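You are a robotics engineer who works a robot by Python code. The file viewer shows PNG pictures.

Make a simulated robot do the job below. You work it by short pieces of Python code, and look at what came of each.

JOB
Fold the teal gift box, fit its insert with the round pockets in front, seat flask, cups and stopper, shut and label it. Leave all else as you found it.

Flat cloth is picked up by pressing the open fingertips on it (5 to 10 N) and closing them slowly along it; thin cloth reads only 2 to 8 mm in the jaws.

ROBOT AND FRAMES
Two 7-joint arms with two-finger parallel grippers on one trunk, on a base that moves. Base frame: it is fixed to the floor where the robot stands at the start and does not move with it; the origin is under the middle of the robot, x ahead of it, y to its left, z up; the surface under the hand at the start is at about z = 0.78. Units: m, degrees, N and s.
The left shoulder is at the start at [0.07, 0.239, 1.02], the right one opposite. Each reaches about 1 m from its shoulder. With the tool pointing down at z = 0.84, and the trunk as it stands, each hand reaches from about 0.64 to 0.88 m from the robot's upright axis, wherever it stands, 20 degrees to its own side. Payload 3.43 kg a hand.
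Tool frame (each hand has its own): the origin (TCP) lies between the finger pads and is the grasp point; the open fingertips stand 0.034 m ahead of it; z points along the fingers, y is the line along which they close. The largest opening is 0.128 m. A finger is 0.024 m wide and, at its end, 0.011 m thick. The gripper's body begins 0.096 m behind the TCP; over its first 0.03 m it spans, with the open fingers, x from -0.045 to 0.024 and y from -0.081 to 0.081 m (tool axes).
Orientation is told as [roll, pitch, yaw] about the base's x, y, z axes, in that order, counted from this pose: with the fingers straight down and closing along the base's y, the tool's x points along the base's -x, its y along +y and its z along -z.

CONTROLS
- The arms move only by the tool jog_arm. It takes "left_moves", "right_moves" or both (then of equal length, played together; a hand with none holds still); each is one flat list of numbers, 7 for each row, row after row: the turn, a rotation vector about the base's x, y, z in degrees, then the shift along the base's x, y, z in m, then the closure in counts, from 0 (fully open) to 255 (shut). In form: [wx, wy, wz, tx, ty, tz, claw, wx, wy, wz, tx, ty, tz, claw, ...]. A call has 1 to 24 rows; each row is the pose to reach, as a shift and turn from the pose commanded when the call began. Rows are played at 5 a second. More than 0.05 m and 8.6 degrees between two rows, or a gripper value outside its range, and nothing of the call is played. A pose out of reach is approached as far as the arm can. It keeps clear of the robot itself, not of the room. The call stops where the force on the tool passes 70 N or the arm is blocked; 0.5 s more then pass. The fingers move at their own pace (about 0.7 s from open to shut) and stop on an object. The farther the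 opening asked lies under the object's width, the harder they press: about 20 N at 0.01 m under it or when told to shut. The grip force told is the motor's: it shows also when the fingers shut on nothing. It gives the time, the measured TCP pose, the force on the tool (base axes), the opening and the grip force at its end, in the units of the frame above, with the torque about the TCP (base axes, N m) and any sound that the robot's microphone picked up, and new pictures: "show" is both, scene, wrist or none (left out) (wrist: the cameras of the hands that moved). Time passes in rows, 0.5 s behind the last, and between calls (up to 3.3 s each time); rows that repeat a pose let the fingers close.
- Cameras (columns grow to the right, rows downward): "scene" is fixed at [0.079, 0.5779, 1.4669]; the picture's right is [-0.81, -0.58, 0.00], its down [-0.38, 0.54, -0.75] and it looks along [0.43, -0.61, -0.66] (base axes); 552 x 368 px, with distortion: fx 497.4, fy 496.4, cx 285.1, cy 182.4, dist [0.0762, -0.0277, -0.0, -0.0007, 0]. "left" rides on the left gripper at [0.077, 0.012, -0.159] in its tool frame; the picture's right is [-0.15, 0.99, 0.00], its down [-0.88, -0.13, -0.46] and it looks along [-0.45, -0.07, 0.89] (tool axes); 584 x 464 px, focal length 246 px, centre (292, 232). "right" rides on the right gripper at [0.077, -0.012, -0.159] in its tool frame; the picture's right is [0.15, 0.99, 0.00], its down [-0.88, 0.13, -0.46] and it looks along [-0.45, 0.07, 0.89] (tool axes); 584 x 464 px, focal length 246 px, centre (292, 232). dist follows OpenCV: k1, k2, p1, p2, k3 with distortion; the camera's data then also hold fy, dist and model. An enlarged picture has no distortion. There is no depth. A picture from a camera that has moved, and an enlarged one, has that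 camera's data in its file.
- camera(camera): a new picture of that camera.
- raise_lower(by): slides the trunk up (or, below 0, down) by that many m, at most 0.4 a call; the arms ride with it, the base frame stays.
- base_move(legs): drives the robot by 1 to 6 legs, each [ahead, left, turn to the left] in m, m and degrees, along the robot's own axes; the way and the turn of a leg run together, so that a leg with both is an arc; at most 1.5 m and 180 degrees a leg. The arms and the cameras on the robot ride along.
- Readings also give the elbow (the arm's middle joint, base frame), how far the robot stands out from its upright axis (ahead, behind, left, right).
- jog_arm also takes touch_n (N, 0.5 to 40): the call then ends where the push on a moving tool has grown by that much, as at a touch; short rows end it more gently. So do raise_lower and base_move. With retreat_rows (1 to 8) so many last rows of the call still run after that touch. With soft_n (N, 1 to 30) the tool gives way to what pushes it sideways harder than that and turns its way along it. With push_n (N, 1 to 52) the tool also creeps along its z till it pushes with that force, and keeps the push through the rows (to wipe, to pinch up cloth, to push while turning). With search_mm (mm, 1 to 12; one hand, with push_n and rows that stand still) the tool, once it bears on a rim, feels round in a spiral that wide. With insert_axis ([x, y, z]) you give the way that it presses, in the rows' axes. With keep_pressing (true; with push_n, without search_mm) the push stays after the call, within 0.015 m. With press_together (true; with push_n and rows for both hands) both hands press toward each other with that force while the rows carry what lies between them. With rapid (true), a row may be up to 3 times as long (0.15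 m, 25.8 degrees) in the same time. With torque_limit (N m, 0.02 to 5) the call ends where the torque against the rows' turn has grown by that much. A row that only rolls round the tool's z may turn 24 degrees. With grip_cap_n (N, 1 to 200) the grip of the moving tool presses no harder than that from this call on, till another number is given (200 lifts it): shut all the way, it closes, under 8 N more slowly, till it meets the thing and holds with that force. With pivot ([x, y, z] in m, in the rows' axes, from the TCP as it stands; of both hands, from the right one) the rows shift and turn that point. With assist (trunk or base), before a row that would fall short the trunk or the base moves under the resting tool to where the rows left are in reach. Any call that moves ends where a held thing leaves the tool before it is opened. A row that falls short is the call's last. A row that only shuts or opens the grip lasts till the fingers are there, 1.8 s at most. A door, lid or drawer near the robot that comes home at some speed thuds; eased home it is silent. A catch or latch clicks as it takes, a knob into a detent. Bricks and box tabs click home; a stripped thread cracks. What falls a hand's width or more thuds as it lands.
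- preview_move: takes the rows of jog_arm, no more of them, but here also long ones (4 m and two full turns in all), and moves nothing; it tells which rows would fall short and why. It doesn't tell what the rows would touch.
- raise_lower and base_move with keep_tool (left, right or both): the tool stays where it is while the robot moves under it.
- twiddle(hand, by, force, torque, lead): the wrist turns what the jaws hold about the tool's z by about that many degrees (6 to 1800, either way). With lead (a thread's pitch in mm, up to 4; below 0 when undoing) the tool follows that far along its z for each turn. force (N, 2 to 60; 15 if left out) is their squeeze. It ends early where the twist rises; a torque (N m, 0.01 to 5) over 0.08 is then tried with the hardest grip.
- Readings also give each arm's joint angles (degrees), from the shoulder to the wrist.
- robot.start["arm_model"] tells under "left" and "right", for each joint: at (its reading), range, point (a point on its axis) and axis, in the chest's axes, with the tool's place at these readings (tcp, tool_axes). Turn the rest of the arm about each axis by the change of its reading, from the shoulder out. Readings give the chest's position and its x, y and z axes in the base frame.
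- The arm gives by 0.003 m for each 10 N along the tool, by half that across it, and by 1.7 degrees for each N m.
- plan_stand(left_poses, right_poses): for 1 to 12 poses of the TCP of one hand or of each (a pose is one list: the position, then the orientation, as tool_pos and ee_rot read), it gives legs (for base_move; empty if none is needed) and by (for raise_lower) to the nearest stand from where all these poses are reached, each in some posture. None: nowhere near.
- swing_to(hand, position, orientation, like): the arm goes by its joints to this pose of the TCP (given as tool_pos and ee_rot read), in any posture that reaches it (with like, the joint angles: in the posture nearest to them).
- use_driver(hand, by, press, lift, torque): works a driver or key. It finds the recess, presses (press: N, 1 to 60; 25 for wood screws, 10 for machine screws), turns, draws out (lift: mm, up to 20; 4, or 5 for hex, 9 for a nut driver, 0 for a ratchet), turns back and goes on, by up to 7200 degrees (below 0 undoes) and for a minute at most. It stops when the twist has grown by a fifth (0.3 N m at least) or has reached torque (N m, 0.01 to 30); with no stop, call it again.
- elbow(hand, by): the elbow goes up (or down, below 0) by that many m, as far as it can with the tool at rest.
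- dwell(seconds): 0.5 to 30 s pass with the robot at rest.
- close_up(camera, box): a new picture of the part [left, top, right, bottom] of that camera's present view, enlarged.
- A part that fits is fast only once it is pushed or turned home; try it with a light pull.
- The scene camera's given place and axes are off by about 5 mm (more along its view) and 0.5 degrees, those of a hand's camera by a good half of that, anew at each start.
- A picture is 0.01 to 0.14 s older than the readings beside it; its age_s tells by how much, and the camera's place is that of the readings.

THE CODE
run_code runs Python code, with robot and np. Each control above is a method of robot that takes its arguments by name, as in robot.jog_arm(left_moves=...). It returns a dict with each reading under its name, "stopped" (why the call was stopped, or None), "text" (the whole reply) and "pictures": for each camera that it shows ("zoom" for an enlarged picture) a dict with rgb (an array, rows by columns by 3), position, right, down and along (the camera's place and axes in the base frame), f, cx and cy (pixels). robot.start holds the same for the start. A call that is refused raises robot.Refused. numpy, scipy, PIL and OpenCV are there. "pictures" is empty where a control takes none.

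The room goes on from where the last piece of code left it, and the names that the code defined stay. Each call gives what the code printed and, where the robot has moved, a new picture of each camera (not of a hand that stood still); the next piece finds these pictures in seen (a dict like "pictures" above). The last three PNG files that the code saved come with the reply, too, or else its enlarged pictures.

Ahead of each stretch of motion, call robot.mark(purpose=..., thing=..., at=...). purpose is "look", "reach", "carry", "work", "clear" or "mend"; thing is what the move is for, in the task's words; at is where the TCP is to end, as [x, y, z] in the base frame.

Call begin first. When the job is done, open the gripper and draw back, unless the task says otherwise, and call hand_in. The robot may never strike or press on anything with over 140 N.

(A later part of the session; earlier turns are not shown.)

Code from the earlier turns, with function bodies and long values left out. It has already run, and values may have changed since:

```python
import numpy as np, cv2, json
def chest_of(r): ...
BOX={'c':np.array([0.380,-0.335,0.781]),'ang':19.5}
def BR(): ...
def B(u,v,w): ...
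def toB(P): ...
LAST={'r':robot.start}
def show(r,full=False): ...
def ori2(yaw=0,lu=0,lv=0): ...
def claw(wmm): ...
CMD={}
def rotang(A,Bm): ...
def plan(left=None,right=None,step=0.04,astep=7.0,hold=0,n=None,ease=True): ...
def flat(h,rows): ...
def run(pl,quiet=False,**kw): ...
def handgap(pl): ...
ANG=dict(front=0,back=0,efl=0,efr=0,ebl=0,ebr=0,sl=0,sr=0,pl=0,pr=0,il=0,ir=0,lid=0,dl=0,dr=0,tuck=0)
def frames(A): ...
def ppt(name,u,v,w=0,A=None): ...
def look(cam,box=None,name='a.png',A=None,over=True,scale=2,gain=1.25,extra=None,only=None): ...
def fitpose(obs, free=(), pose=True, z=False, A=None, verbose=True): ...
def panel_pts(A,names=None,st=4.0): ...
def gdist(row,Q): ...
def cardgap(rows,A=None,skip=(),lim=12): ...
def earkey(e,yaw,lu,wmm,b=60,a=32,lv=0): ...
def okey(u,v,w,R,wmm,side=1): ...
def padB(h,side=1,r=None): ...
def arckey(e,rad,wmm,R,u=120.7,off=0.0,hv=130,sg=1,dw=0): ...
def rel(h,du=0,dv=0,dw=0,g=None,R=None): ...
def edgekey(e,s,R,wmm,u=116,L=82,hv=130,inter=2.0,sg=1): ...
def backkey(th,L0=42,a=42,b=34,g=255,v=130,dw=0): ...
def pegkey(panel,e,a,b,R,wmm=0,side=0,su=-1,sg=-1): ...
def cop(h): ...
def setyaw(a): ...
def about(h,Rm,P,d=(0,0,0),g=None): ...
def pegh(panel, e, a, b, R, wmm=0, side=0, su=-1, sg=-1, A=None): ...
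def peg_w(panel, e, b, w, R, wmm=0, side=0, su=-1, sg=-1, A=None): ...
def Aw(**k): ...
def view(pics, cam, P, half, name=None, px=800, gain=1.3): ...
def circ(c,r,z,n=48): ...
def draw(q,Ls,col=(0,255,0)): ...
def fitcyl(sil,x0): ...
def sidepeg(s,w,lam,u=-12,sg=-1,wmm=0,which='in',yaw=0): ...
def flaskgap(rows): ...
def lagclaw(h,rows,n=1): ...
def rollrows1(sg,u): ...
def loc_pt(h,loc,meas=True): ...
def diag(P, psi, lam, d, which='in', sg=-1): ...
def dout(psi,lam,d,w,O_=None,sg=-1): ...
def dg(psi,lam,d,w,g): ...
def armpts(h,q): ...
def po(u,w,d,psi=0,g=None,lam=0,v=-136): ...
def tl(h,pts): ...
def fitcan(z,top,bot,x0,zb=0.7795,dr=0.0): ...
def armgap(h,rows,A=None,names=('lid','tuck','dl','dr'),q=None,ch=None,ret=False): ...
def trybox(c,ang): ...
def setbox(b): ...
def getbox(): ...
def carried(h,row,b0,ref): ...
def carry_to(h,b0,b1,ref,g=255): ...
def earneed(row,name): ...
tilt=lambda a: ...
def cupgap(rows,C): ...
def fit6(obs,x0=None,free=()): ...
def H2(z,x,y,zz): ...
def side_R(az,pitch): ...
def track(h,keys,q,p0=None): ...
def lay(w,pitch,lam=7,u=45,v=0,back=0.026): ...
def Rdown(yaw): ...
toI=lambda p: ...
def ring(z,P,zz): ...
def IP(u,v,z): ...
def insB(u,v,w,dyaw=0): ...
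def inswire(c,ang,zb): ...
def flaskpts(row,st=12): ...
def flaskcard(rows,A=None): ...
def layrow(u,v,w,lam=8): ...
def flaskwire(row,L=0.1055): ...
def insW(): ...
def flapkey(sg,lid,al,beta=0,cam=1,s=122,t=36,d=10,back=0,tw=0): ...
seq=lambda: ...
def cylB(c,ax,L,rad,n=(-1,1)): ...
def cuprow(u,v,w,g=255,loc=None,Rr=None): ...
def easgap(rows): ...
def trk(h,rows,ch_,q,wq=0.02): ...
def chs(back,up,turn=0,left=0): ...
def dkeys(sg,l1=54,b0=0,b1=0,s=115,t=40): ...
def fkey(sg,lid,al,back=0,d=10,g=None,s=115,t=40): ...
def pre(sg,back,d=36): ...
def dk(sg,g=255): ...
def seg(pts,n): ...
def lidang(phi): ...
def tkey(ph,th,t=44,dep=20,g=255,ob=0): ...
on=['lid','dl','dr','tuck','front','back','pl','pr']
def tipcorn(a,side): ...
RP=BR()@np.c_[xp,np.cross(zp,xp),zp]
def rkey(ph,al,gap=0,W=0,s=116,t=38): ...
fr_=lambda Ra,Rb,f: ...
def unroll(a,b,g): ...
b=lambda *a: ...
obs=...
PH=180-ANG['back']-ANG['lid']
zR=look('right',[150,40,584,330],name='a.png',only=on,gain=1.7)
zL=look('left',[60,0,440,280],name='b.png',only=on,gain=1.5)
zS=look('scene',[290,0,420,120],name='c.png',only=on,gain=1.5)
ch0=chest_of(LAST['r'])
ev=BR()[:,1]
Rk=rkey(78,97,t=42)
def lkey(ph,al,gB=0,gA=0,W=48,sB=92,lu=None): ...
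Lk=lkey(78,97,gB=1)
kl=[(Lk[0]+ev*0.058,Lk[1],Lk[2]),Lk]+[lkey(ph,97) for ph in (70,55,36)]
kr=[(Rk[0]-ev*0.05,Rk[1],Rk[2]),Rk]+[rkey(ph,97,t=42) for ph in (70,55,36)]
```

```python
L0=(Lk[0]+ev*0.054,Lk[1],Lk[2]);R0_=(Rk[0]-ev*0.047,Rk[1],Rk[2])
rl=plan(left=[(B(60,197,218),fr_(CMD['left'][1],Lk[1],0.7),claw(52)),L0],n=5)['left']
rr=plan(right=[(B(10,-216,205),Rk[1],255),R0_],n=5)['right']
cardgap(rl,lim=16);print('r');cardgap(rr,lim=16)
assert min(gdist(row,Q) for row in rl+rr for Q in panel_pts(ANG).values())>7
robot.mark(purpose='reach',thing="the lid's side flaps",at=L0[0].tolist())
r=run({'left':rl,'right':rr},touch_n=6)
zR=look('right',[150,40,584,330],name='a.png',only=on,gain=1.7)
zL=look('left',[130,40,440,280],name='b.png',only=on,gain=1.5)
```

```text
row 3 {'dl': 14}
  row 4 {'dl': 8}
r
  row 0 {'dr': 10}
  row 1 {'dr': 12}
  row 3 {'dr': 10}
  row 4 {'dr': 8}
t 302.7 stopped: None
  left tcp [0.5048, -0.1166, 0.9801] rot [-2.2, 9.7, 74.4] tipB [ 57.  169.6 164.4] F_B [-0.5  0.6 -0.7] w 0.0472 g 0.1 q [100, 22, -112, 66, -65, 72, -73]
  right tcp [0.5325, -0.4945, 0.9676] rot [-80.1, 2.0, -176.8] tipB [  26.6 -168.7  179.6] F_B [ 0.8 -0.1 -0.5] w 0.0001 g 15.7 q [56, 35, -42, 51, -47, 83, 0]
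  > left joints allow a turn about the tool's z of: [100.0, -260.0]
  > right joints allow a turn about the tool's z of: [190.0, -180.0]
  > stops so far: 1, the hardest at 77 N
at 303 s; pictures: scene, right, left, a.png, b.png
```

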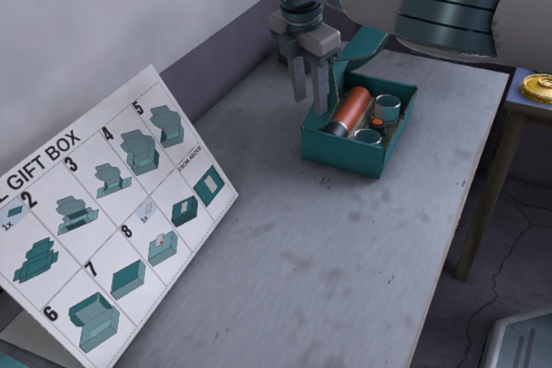

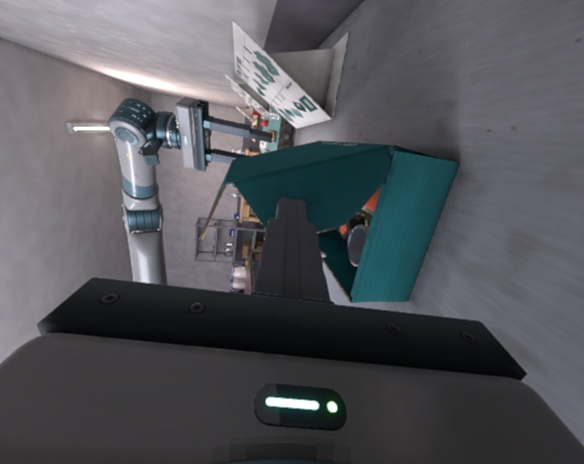

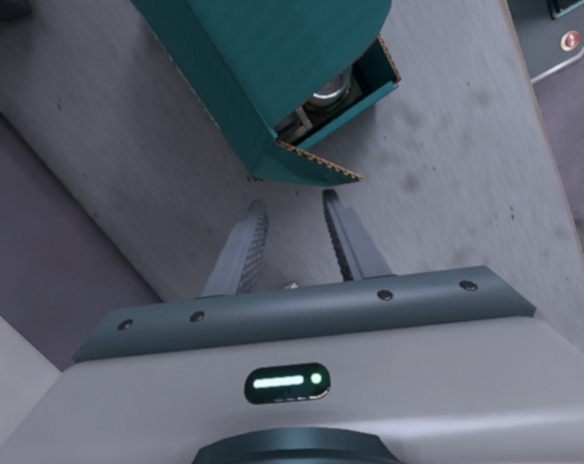

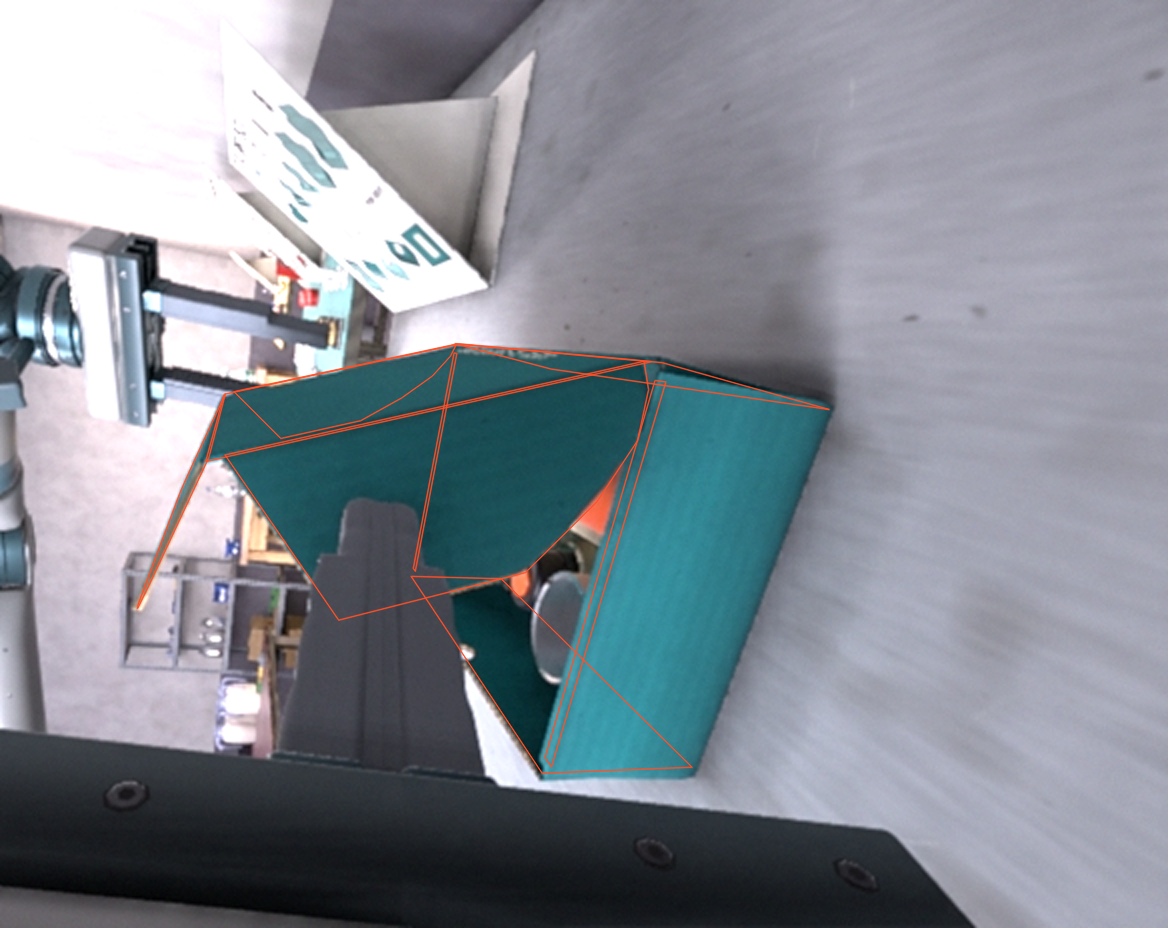

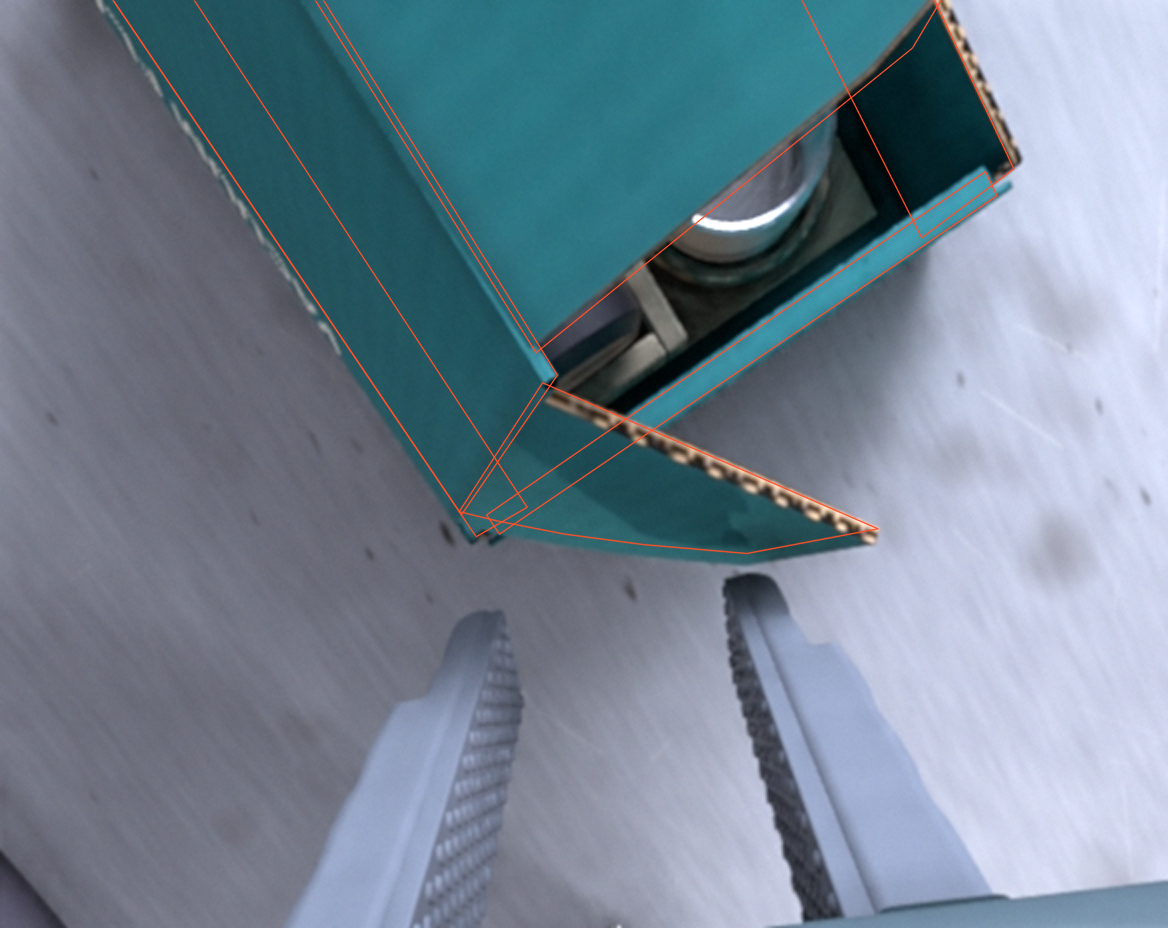

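```python
pl=plan(left=[Lk],right=[Rk],n=7,ease=False)
robot.mark(purpose='work',thing="push in the lid's side flaps",at=Lk[0].tolist())
r=run(pl,touch_n=9)
ANG.update(lid=lidang(77),dl=96,dr=96)
zS=look('scene',[270,0,450,195],name='c.png',only=on,gain=1.5)
zR=look('right',[150,40,584,330],name='a.png',only=on,gain=1.7)
zL=look('left',[130,40,440,280],name='b.png',only=on,gain=1.5)
```

```text
t 305.4 stopped: None
  left tcp [0.5139, -0.1678, 0.978] rot [-2.2, 9.4, 74.4] tipB [ 57.5 117.7 162.3] F_B [ 0.8  3.2 -0.2] w 0.0474 g 0.0 q [100, 16, -111, 62, -65, 73, -70]
  right tcp [0.5248, -0.4484, 0.9696] rot [-80.2, 2.2, -176.8] tipB [  26.7 -121.9  181.6] F_B [-0.6 -1.7  1.7] w 0.0001 g 15.2 q [54, 34, -43, 58, -48, 77, 3]
  > left joints allow a turn about the tool's z of: [100.0, -260.0]
  > right joints allow a turn about the tool's z of: [210.0, -180.0]
  > stops so far: 1, the hardest at 77 N
at 305 s; pictures: scene, right, left, c.png, a.png, b.png
```

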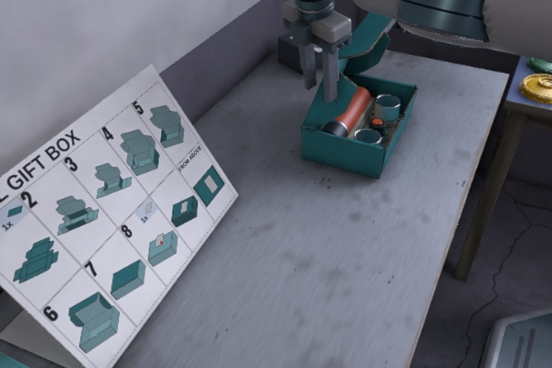

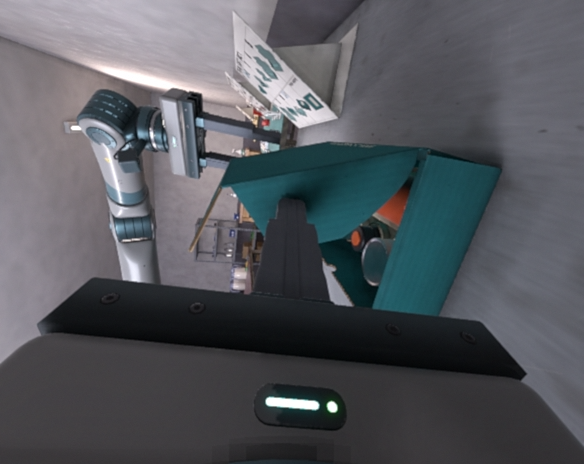

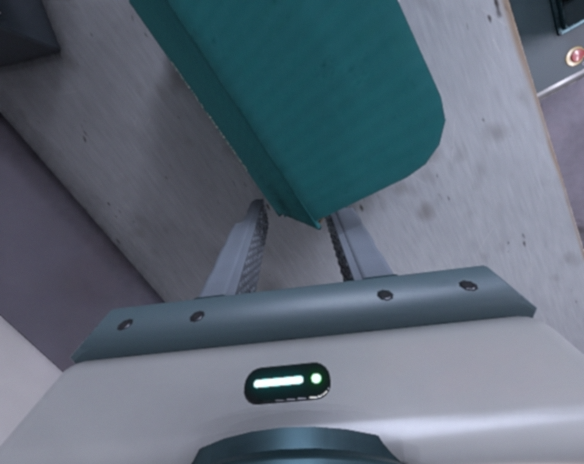

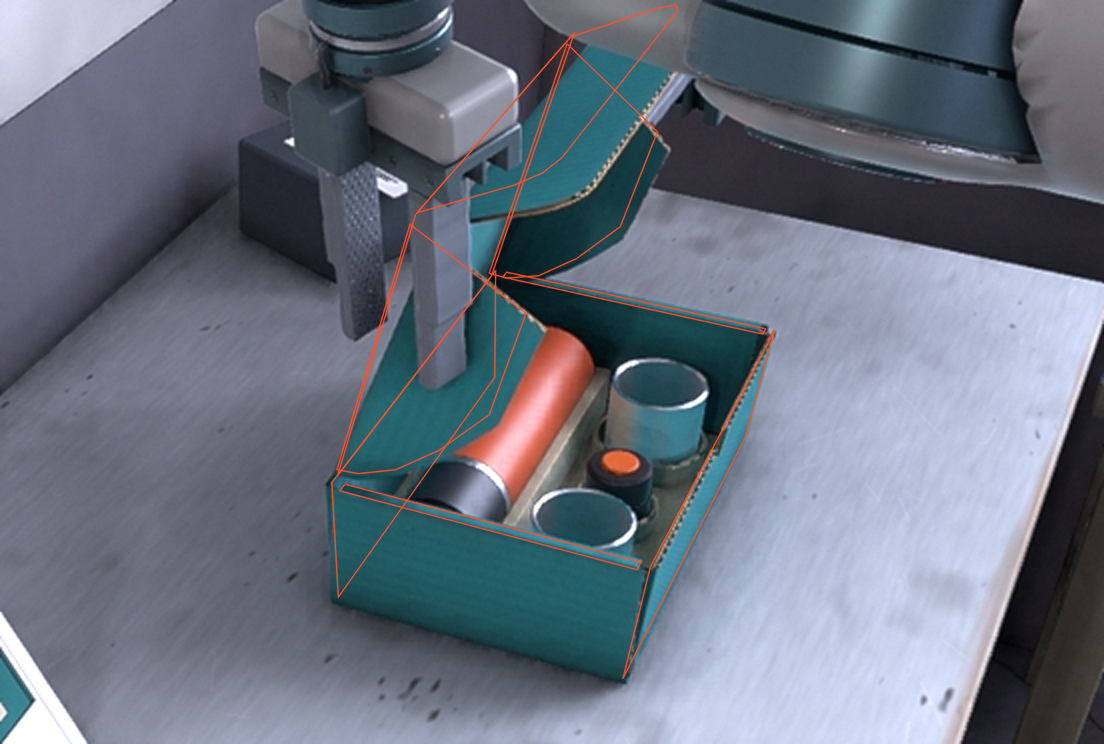

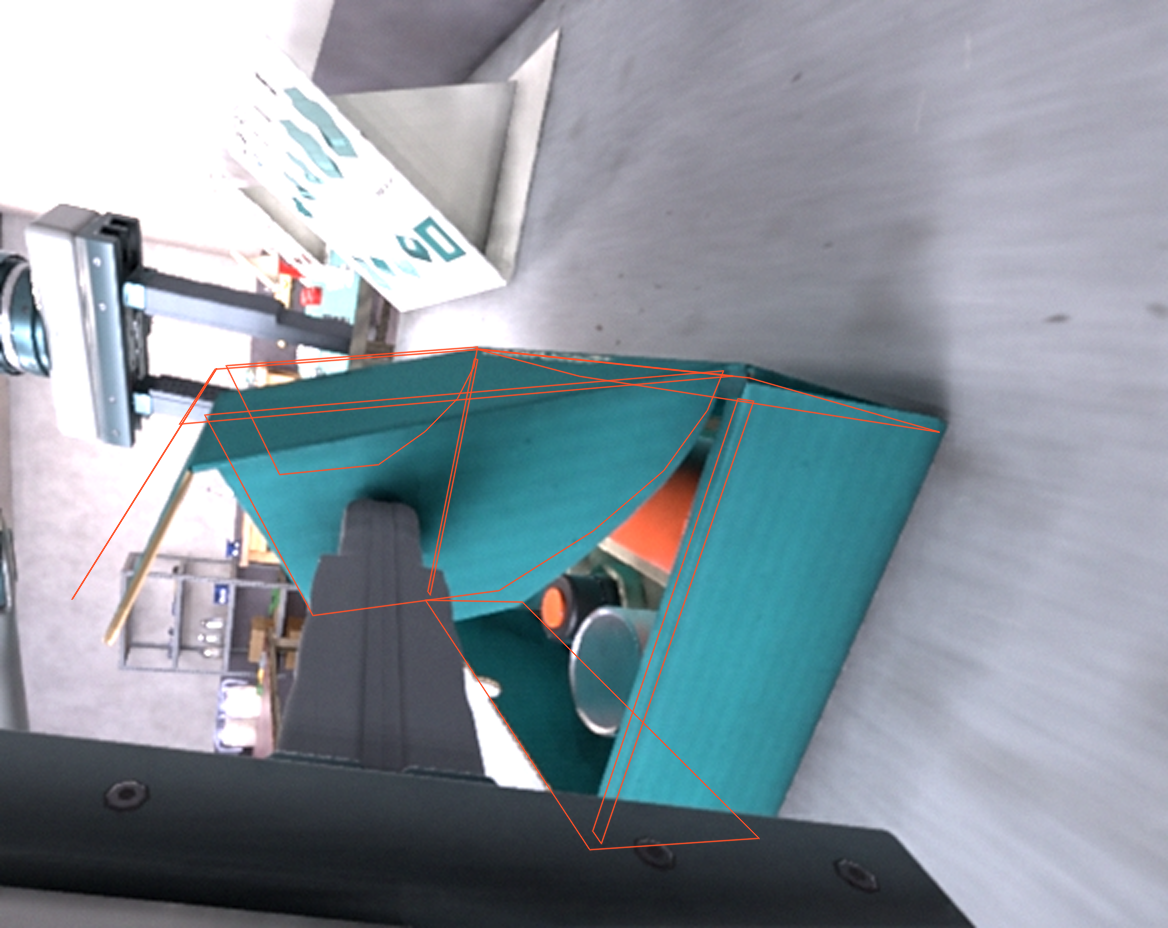

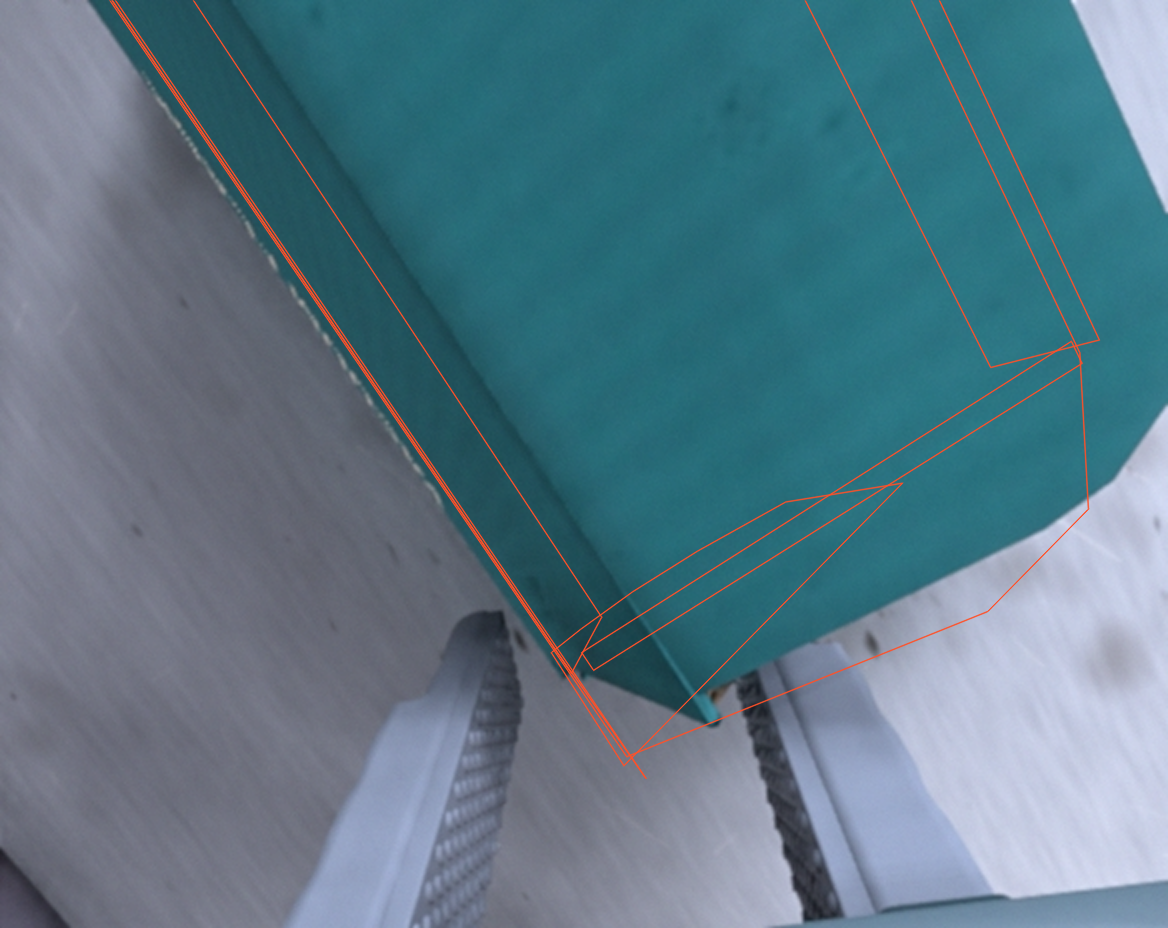

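```python
obs=[(zS,546,330,'dl',303,190.5,-1.3),(zS,499,424,'dl',238,190.5,-1.3),(zS,669,148,'dr',303,-190.5,-1.3),(zS,622,241,'dr',238,-190.5,-1.3),(zR,193,468,'lid',334,-122,-1.5),(zR,525,602,'dr',238,-190.5,-2),(zL,714,720,'lid',334,122,-1.5)]
fitpose(obs,free=('lid','dl','dr'),pose=False);PH=180-ANG['back']-ANG['lid'];print(PH)
assert ANG['dl']>91 and ANG['dr']>91
phs=np.linspace(78,36,13)[1:]
pl={'left':[lkey(ph,96) for ph in phs],'right':[rkey(ph,96,t=np.interp(ph,[36,78],[37,42])) for ph in phs]}
cardgap(pl['left'][-1:]+pl['right'][-1:],A=Aw(lid=lidang(33),dl=96,dr=96,tuck=50),lim=20)
robot.mark(purpose='work',thing='lower the lid, flaps inside the walls',at=pl['left'][-1][0].tolist())
r=run(pl,touch_n=10)
ANG.update(lid=lidang(34))
zS=look('scene',[270,0,450,195],name='c.png',only=on,gain=1.5)
zR=look('right',[150,40,584,330],name='a.png',only=on,gain=1.7)
zL=look('left',[130,40,440,280],name='b.png',only=on,gain=1.5)
```

```text
box [ 0.4766 -0.2991  0.7822] 9.58 {'lid': np.float64(22.0), 'dl': np.float64(100.4), 'dr': np.float64(98.2)} res mm [-0.6 -0.5 -0.6  0.1  1.3  1.   1.9 -0.6 -0.9  0.8 -3.6  0.5  0.7  1. ]
72.08416236616539
  row 0 {'lid': 3, 'tuck': 13, 'dl': -1}
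  row 1 {'lid': 14, 'dr': -1}
t 309.3 stopped: None
  left tcp [0.4492, -0.1789, 0.9393] rot [-18.1, 2.1, 72.9] tipB [  1.9 117.3 124.8] F_B [2.7 1.5 4.9] w 0.0489 g 2.6 q [106, 24, -122, 97, -92, 50, -39]
  right tcp [0.4746, -0.459, 0.9015] rot [-79.9, 2.0, -176.7] tipB [ -24.7 -124.   113.3] F_B [-1.2 -2.2 -0.5] w 0.0001 g 15.2 q [44, 37, -42, 65, -48, 74, -1]
  > left joints allow a turn about the tool's z of: [130.0, -210.0]
  > right joints allow a turn about the tool's z of: [220.0, -180.0]
  > stops so far: 1, the hardest at 77 N
at 309 s; pictures: scene, right, left, c.png, a.png, b.png
```

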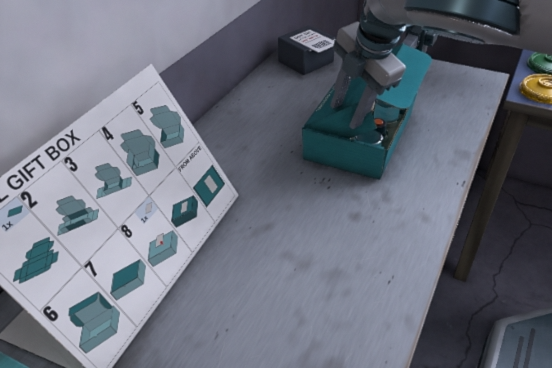

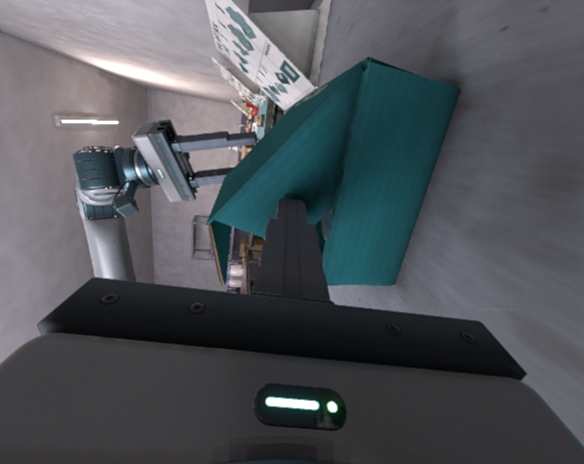

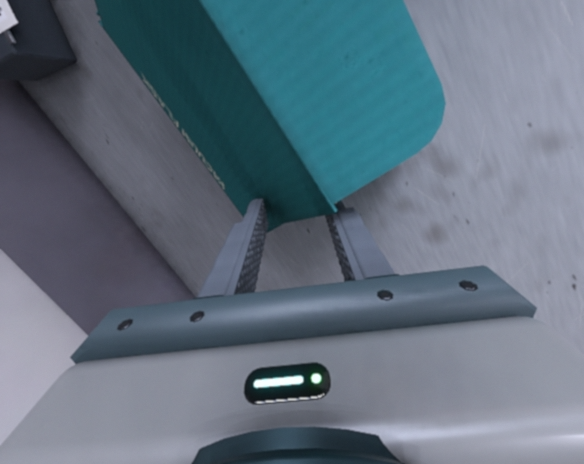

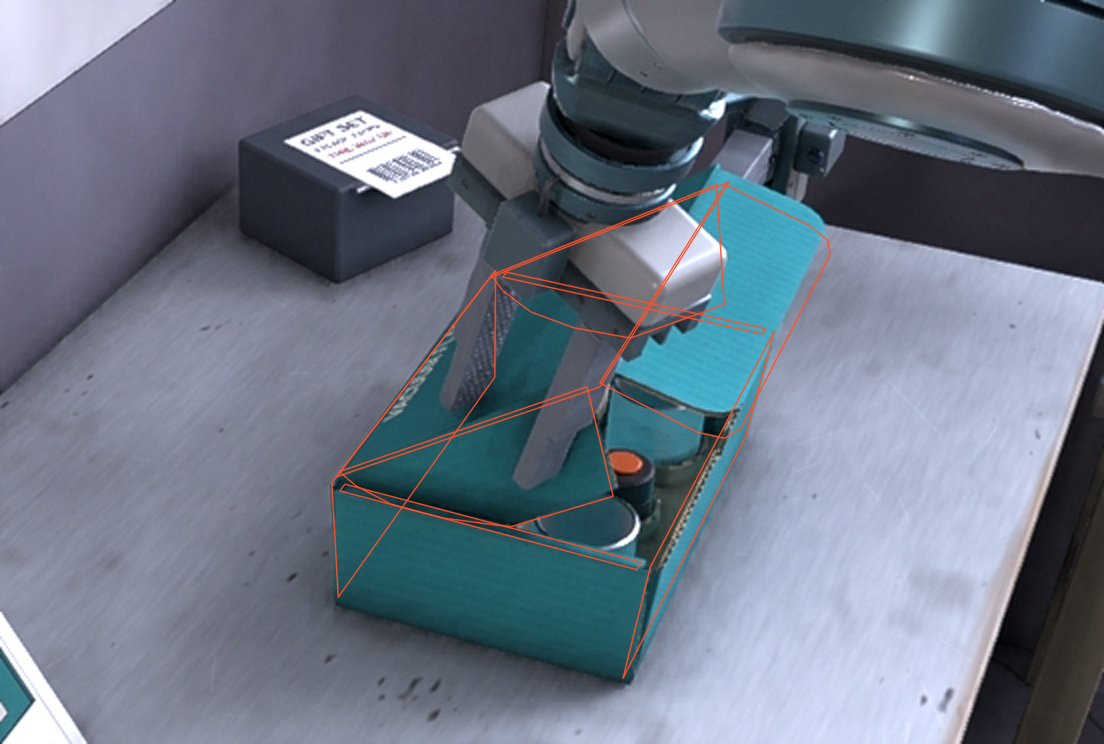

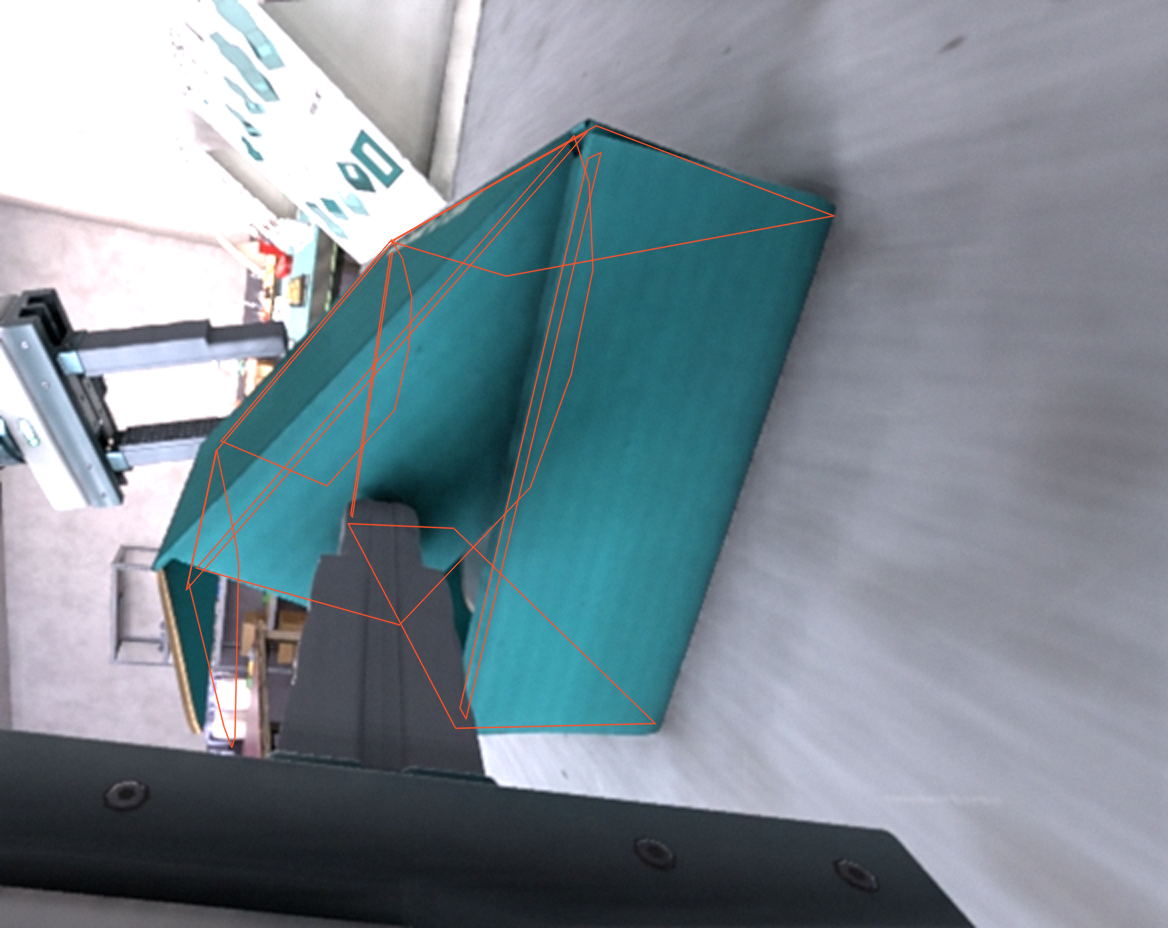

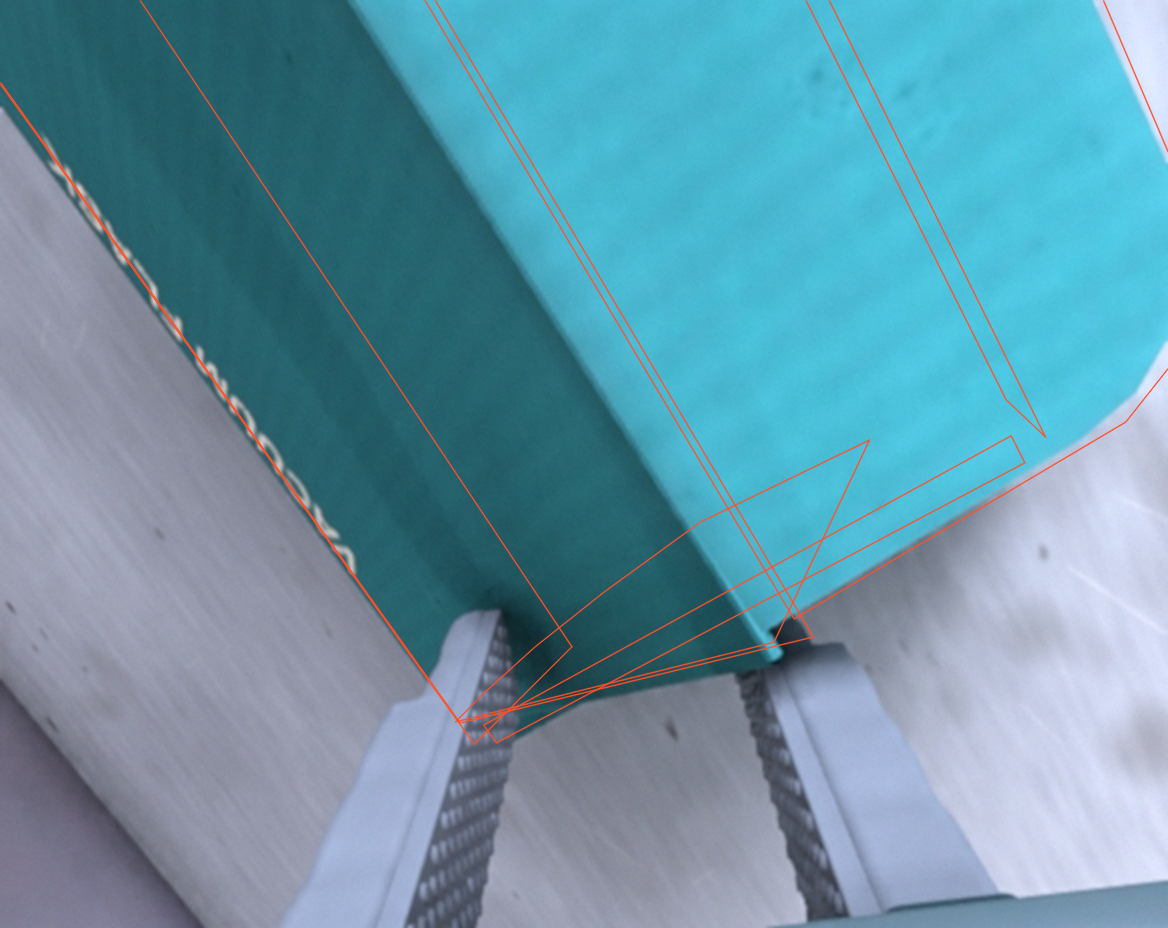

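```python
r=show(robot.dwell(seconds=1.5))
def lidM(r):
    H=B(*ppt('lid',164.6,0,-1.5));ev=BR()[:,1];o=[]
    for h in ('left','right'):
        o.append(round(float((np.array(r[h+'_wrist_torque'])+np.cross(np.array(r[h+'_tool_pos'])-H,r[h+'_wrist_force']))@ev),3))
    return o
print(lidM(r),r['left_wrist_torque'],r['right_wrist_torque'])
obs=[(zS,332,481,'back',164.6,130,-1.5),(zS,335,602,'sl',88,133.3,-2.6),(zS,628,685,'sl',-88,133.3,-2.6),(zS,657,569,'front',-164.6,130,-1.3),(zS,616,486,'dl',303,190.5,-1.3),(zS,716,167,'lid',334,-122,-2.6),
(zR,588,122,'back',164.6,-130,-1.5),(zR,836,207,'sr',88,-133.3,-2.6),(zR,657,733,'sr',-88,-133.3,-2.6),(zR,158,566,'lid',334,-122,-1.5),(zL,779,657,'lid',334,122,-1.5),(zR,197,732,'tuck',400.7,-112.7,-1.3)]
fitpose(obs,free=('lid','back','dl','tuck'));PH=180-ANG['back']-ANG['lid'];print(PH,ppt('lid',164.6,0,-1.5))
z1=look('right',[300,130,380,290],name='a.png',over=False,gain=2.0)
z3=look('scene',[298,105,398,165],name='c.png',over=False,gain=1.8)
```

```text
t 310.8 stopped: None
  left tcp [0.449, -0.1789, 0.9393] rot [-18.0, 2.1, 72.9] tipB [  1.7 117.4 124.8] F_B [3.3 0.9 5.3] w 0.0489 g 2.7 q [106, 24, -121, 97, -92, 50, -39]
  right tcp [0.4747, -0.4588, 0.9015] rot [-79.9, 2.0, -176.7] tipB [ -24.6 -123.9  113.3] F_B [-1.2 -2.2 -1.6] w 0.0001 g 15.8 q [44, 37, -42, 65, -48, 74, -1]
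  > stops so far: 1, the hardest at 77 N
[0.497, -0.261] [-0.08, -0.31, 0.08] [-0.01, -0.02, 0.07]
box [ 0.4749 -0.2979  0.7822] 10.11 {'lid': np.float64(57.6), 'back': np.float64(85.4), 'dl': np.float64(101.1), 'tuck': np.float64(49.8)} res mm [-0.7  2.4 -1.3  0.9  1.4  1.1  0.2  0.3 -0.7 -0.2  1.8 -1.   1.7 -0.8
  2.3 -1.1  0.5  1.4  0.3  0.   1.   2.7  0.2  1.3]
37.01722379950811 [92.5997708  0.        76.5461587]
at 311 s; pictures: scene, a.png, c.png
```

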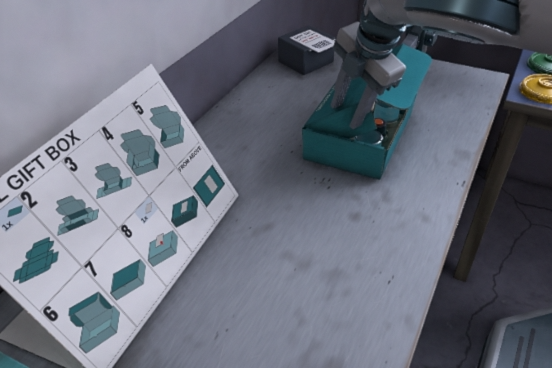

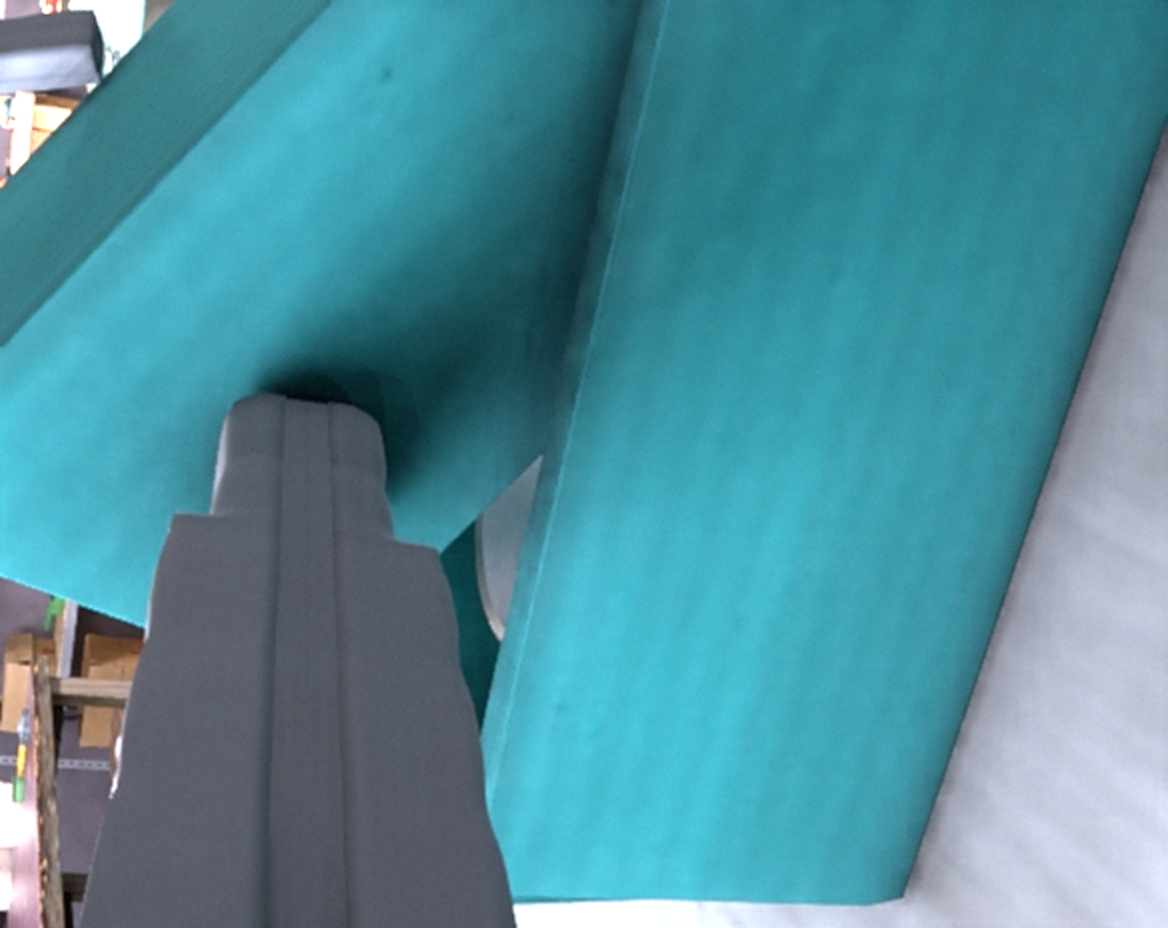

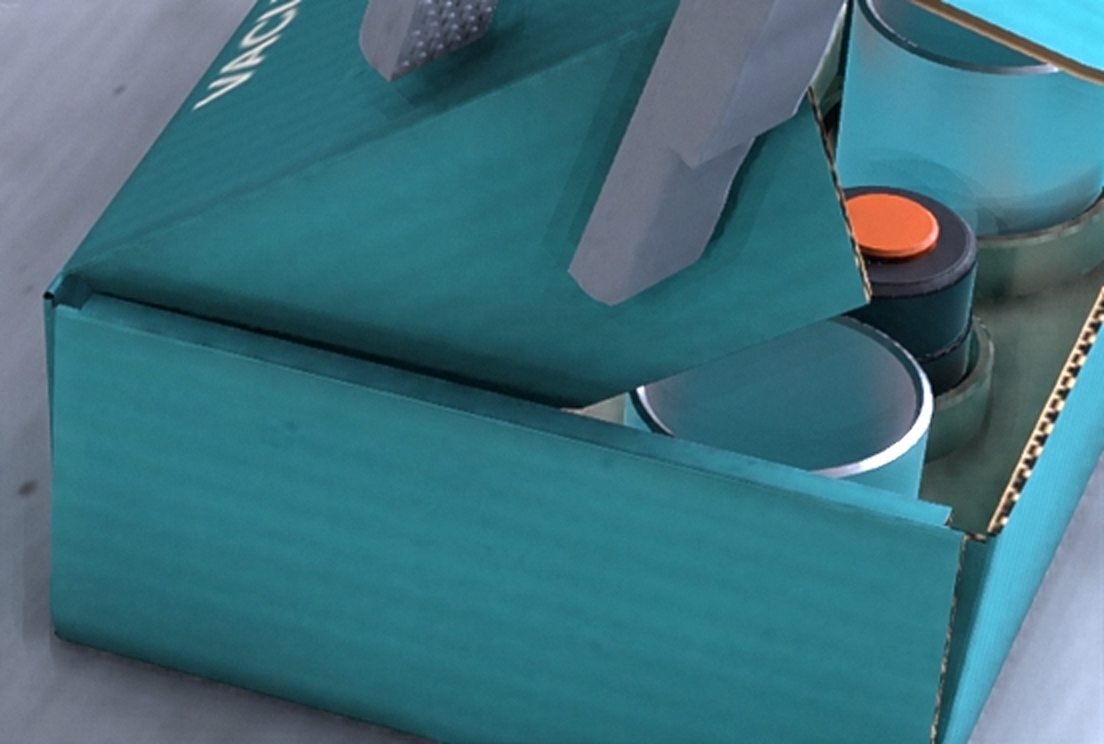

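```python
def rodkey(ph,gap=1,s=122,v=-92):
    T=frames(Aw(lid=lidang(ph)))['lid'];n=-T[:3,2];es=T[:3,0];Rb=BR().T@RP
    Q=np.vstack([tipcorn(0,1),tipcorn(0,-1)])@Rb.T;q=Q[np.argmin(Q@n)]
    P=(T@np.array([164.6+s,v,-2.6-gap,1]))[:3]
    return (B(*(P-q)),RP,255)
ev=BR()[:,1];pR=CMD['right'][0];kR=rodkey(PH)
rr=[(pR-ev*0.007,RP,255),(pR-ev*0.016+b(4,0,8),RP,255),(kR[0]-ev*0.048+b(-4,0,-12),RP,255),(kR[0]-ev*0.042+b(2,0,7),RP,255),(kR[0]-ev*0.016+b(3,0,7),RP,255),(kR[0]+b(1.5,0,3),RP,255),kR]
pL,RL=CMD['left'];yL=RL[:,1]
Ws=[56,65,70,70,70,70,70];Wl=[48,56,65,70,70,70,70]
rl=[(pL+yL*(w-48)/2000,RL,claw(w2)) for w,w2 in zip(Ws,Wl)]
A=Aw(dl=88,dr=88);cardgap(rr,A=A,lim=9);print('l');cardgap(rl[-1:],A=A,lim=12);print(handgap({'left':rl,'right':rr}))
```

```text
row 0 {'dr': 3}
  row 4 {'lid': 8}
  row 5 {'lid': 4, 'dr': 6}
  row 6 {'lid': 1, 'dr': 2}
l
  row 0 {'lid': 0, 'dl': 2}
[228, 237, 234, 225, 202, 186, 187]
at 311 s; pictures: none, as the robot has not moved
```

```python
robot.mark(purpose='work',thing='hold the lid down',at=kR[0].tolist())
r=run({'left':rl,'right':rr},touch_n=9);print(lidM(r))
ANG.update(dl=88,dr=88)
zS=look('scene',[270,0,450,195],name='c.png',only=on,gain=1.5)
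zR=look('right',[150,40,584,330],name='a.png',only=on,gain=1.7)
```

```text
t 316.4 stopped: None
  left tcp [0.4376, -0.1765, 0.9324] rot [-18.1, 2.2, 73.1] tipB [ -6.6 120.2 117.9] F_B [ 1.3 -0.4  1.2] w 0.0701 g 0.7 q [106, 25, -122, 99, -93, 50, -36]
  right tcp [0.4996, -0.4201, 0.9491] rot [-79.9, 2.1, -176.9] tipB [  7.2 -91.5 160.9] F_B [-0.1  0.3 -0.1] w 0.0001 g 15.7 q [50, 34, -44, 65, -49, 72, 4]
  > left joints allow a turn about the tool's z of: [130.0, -210.0]
  > right joints allow a turn about the tool's z of: [210.0, -180.0]
  > stops so far: 1, the hardest at 77 N
[0.147, -0.04]
at 316 s; pictures: scene, right, left, c.png, a.png
```

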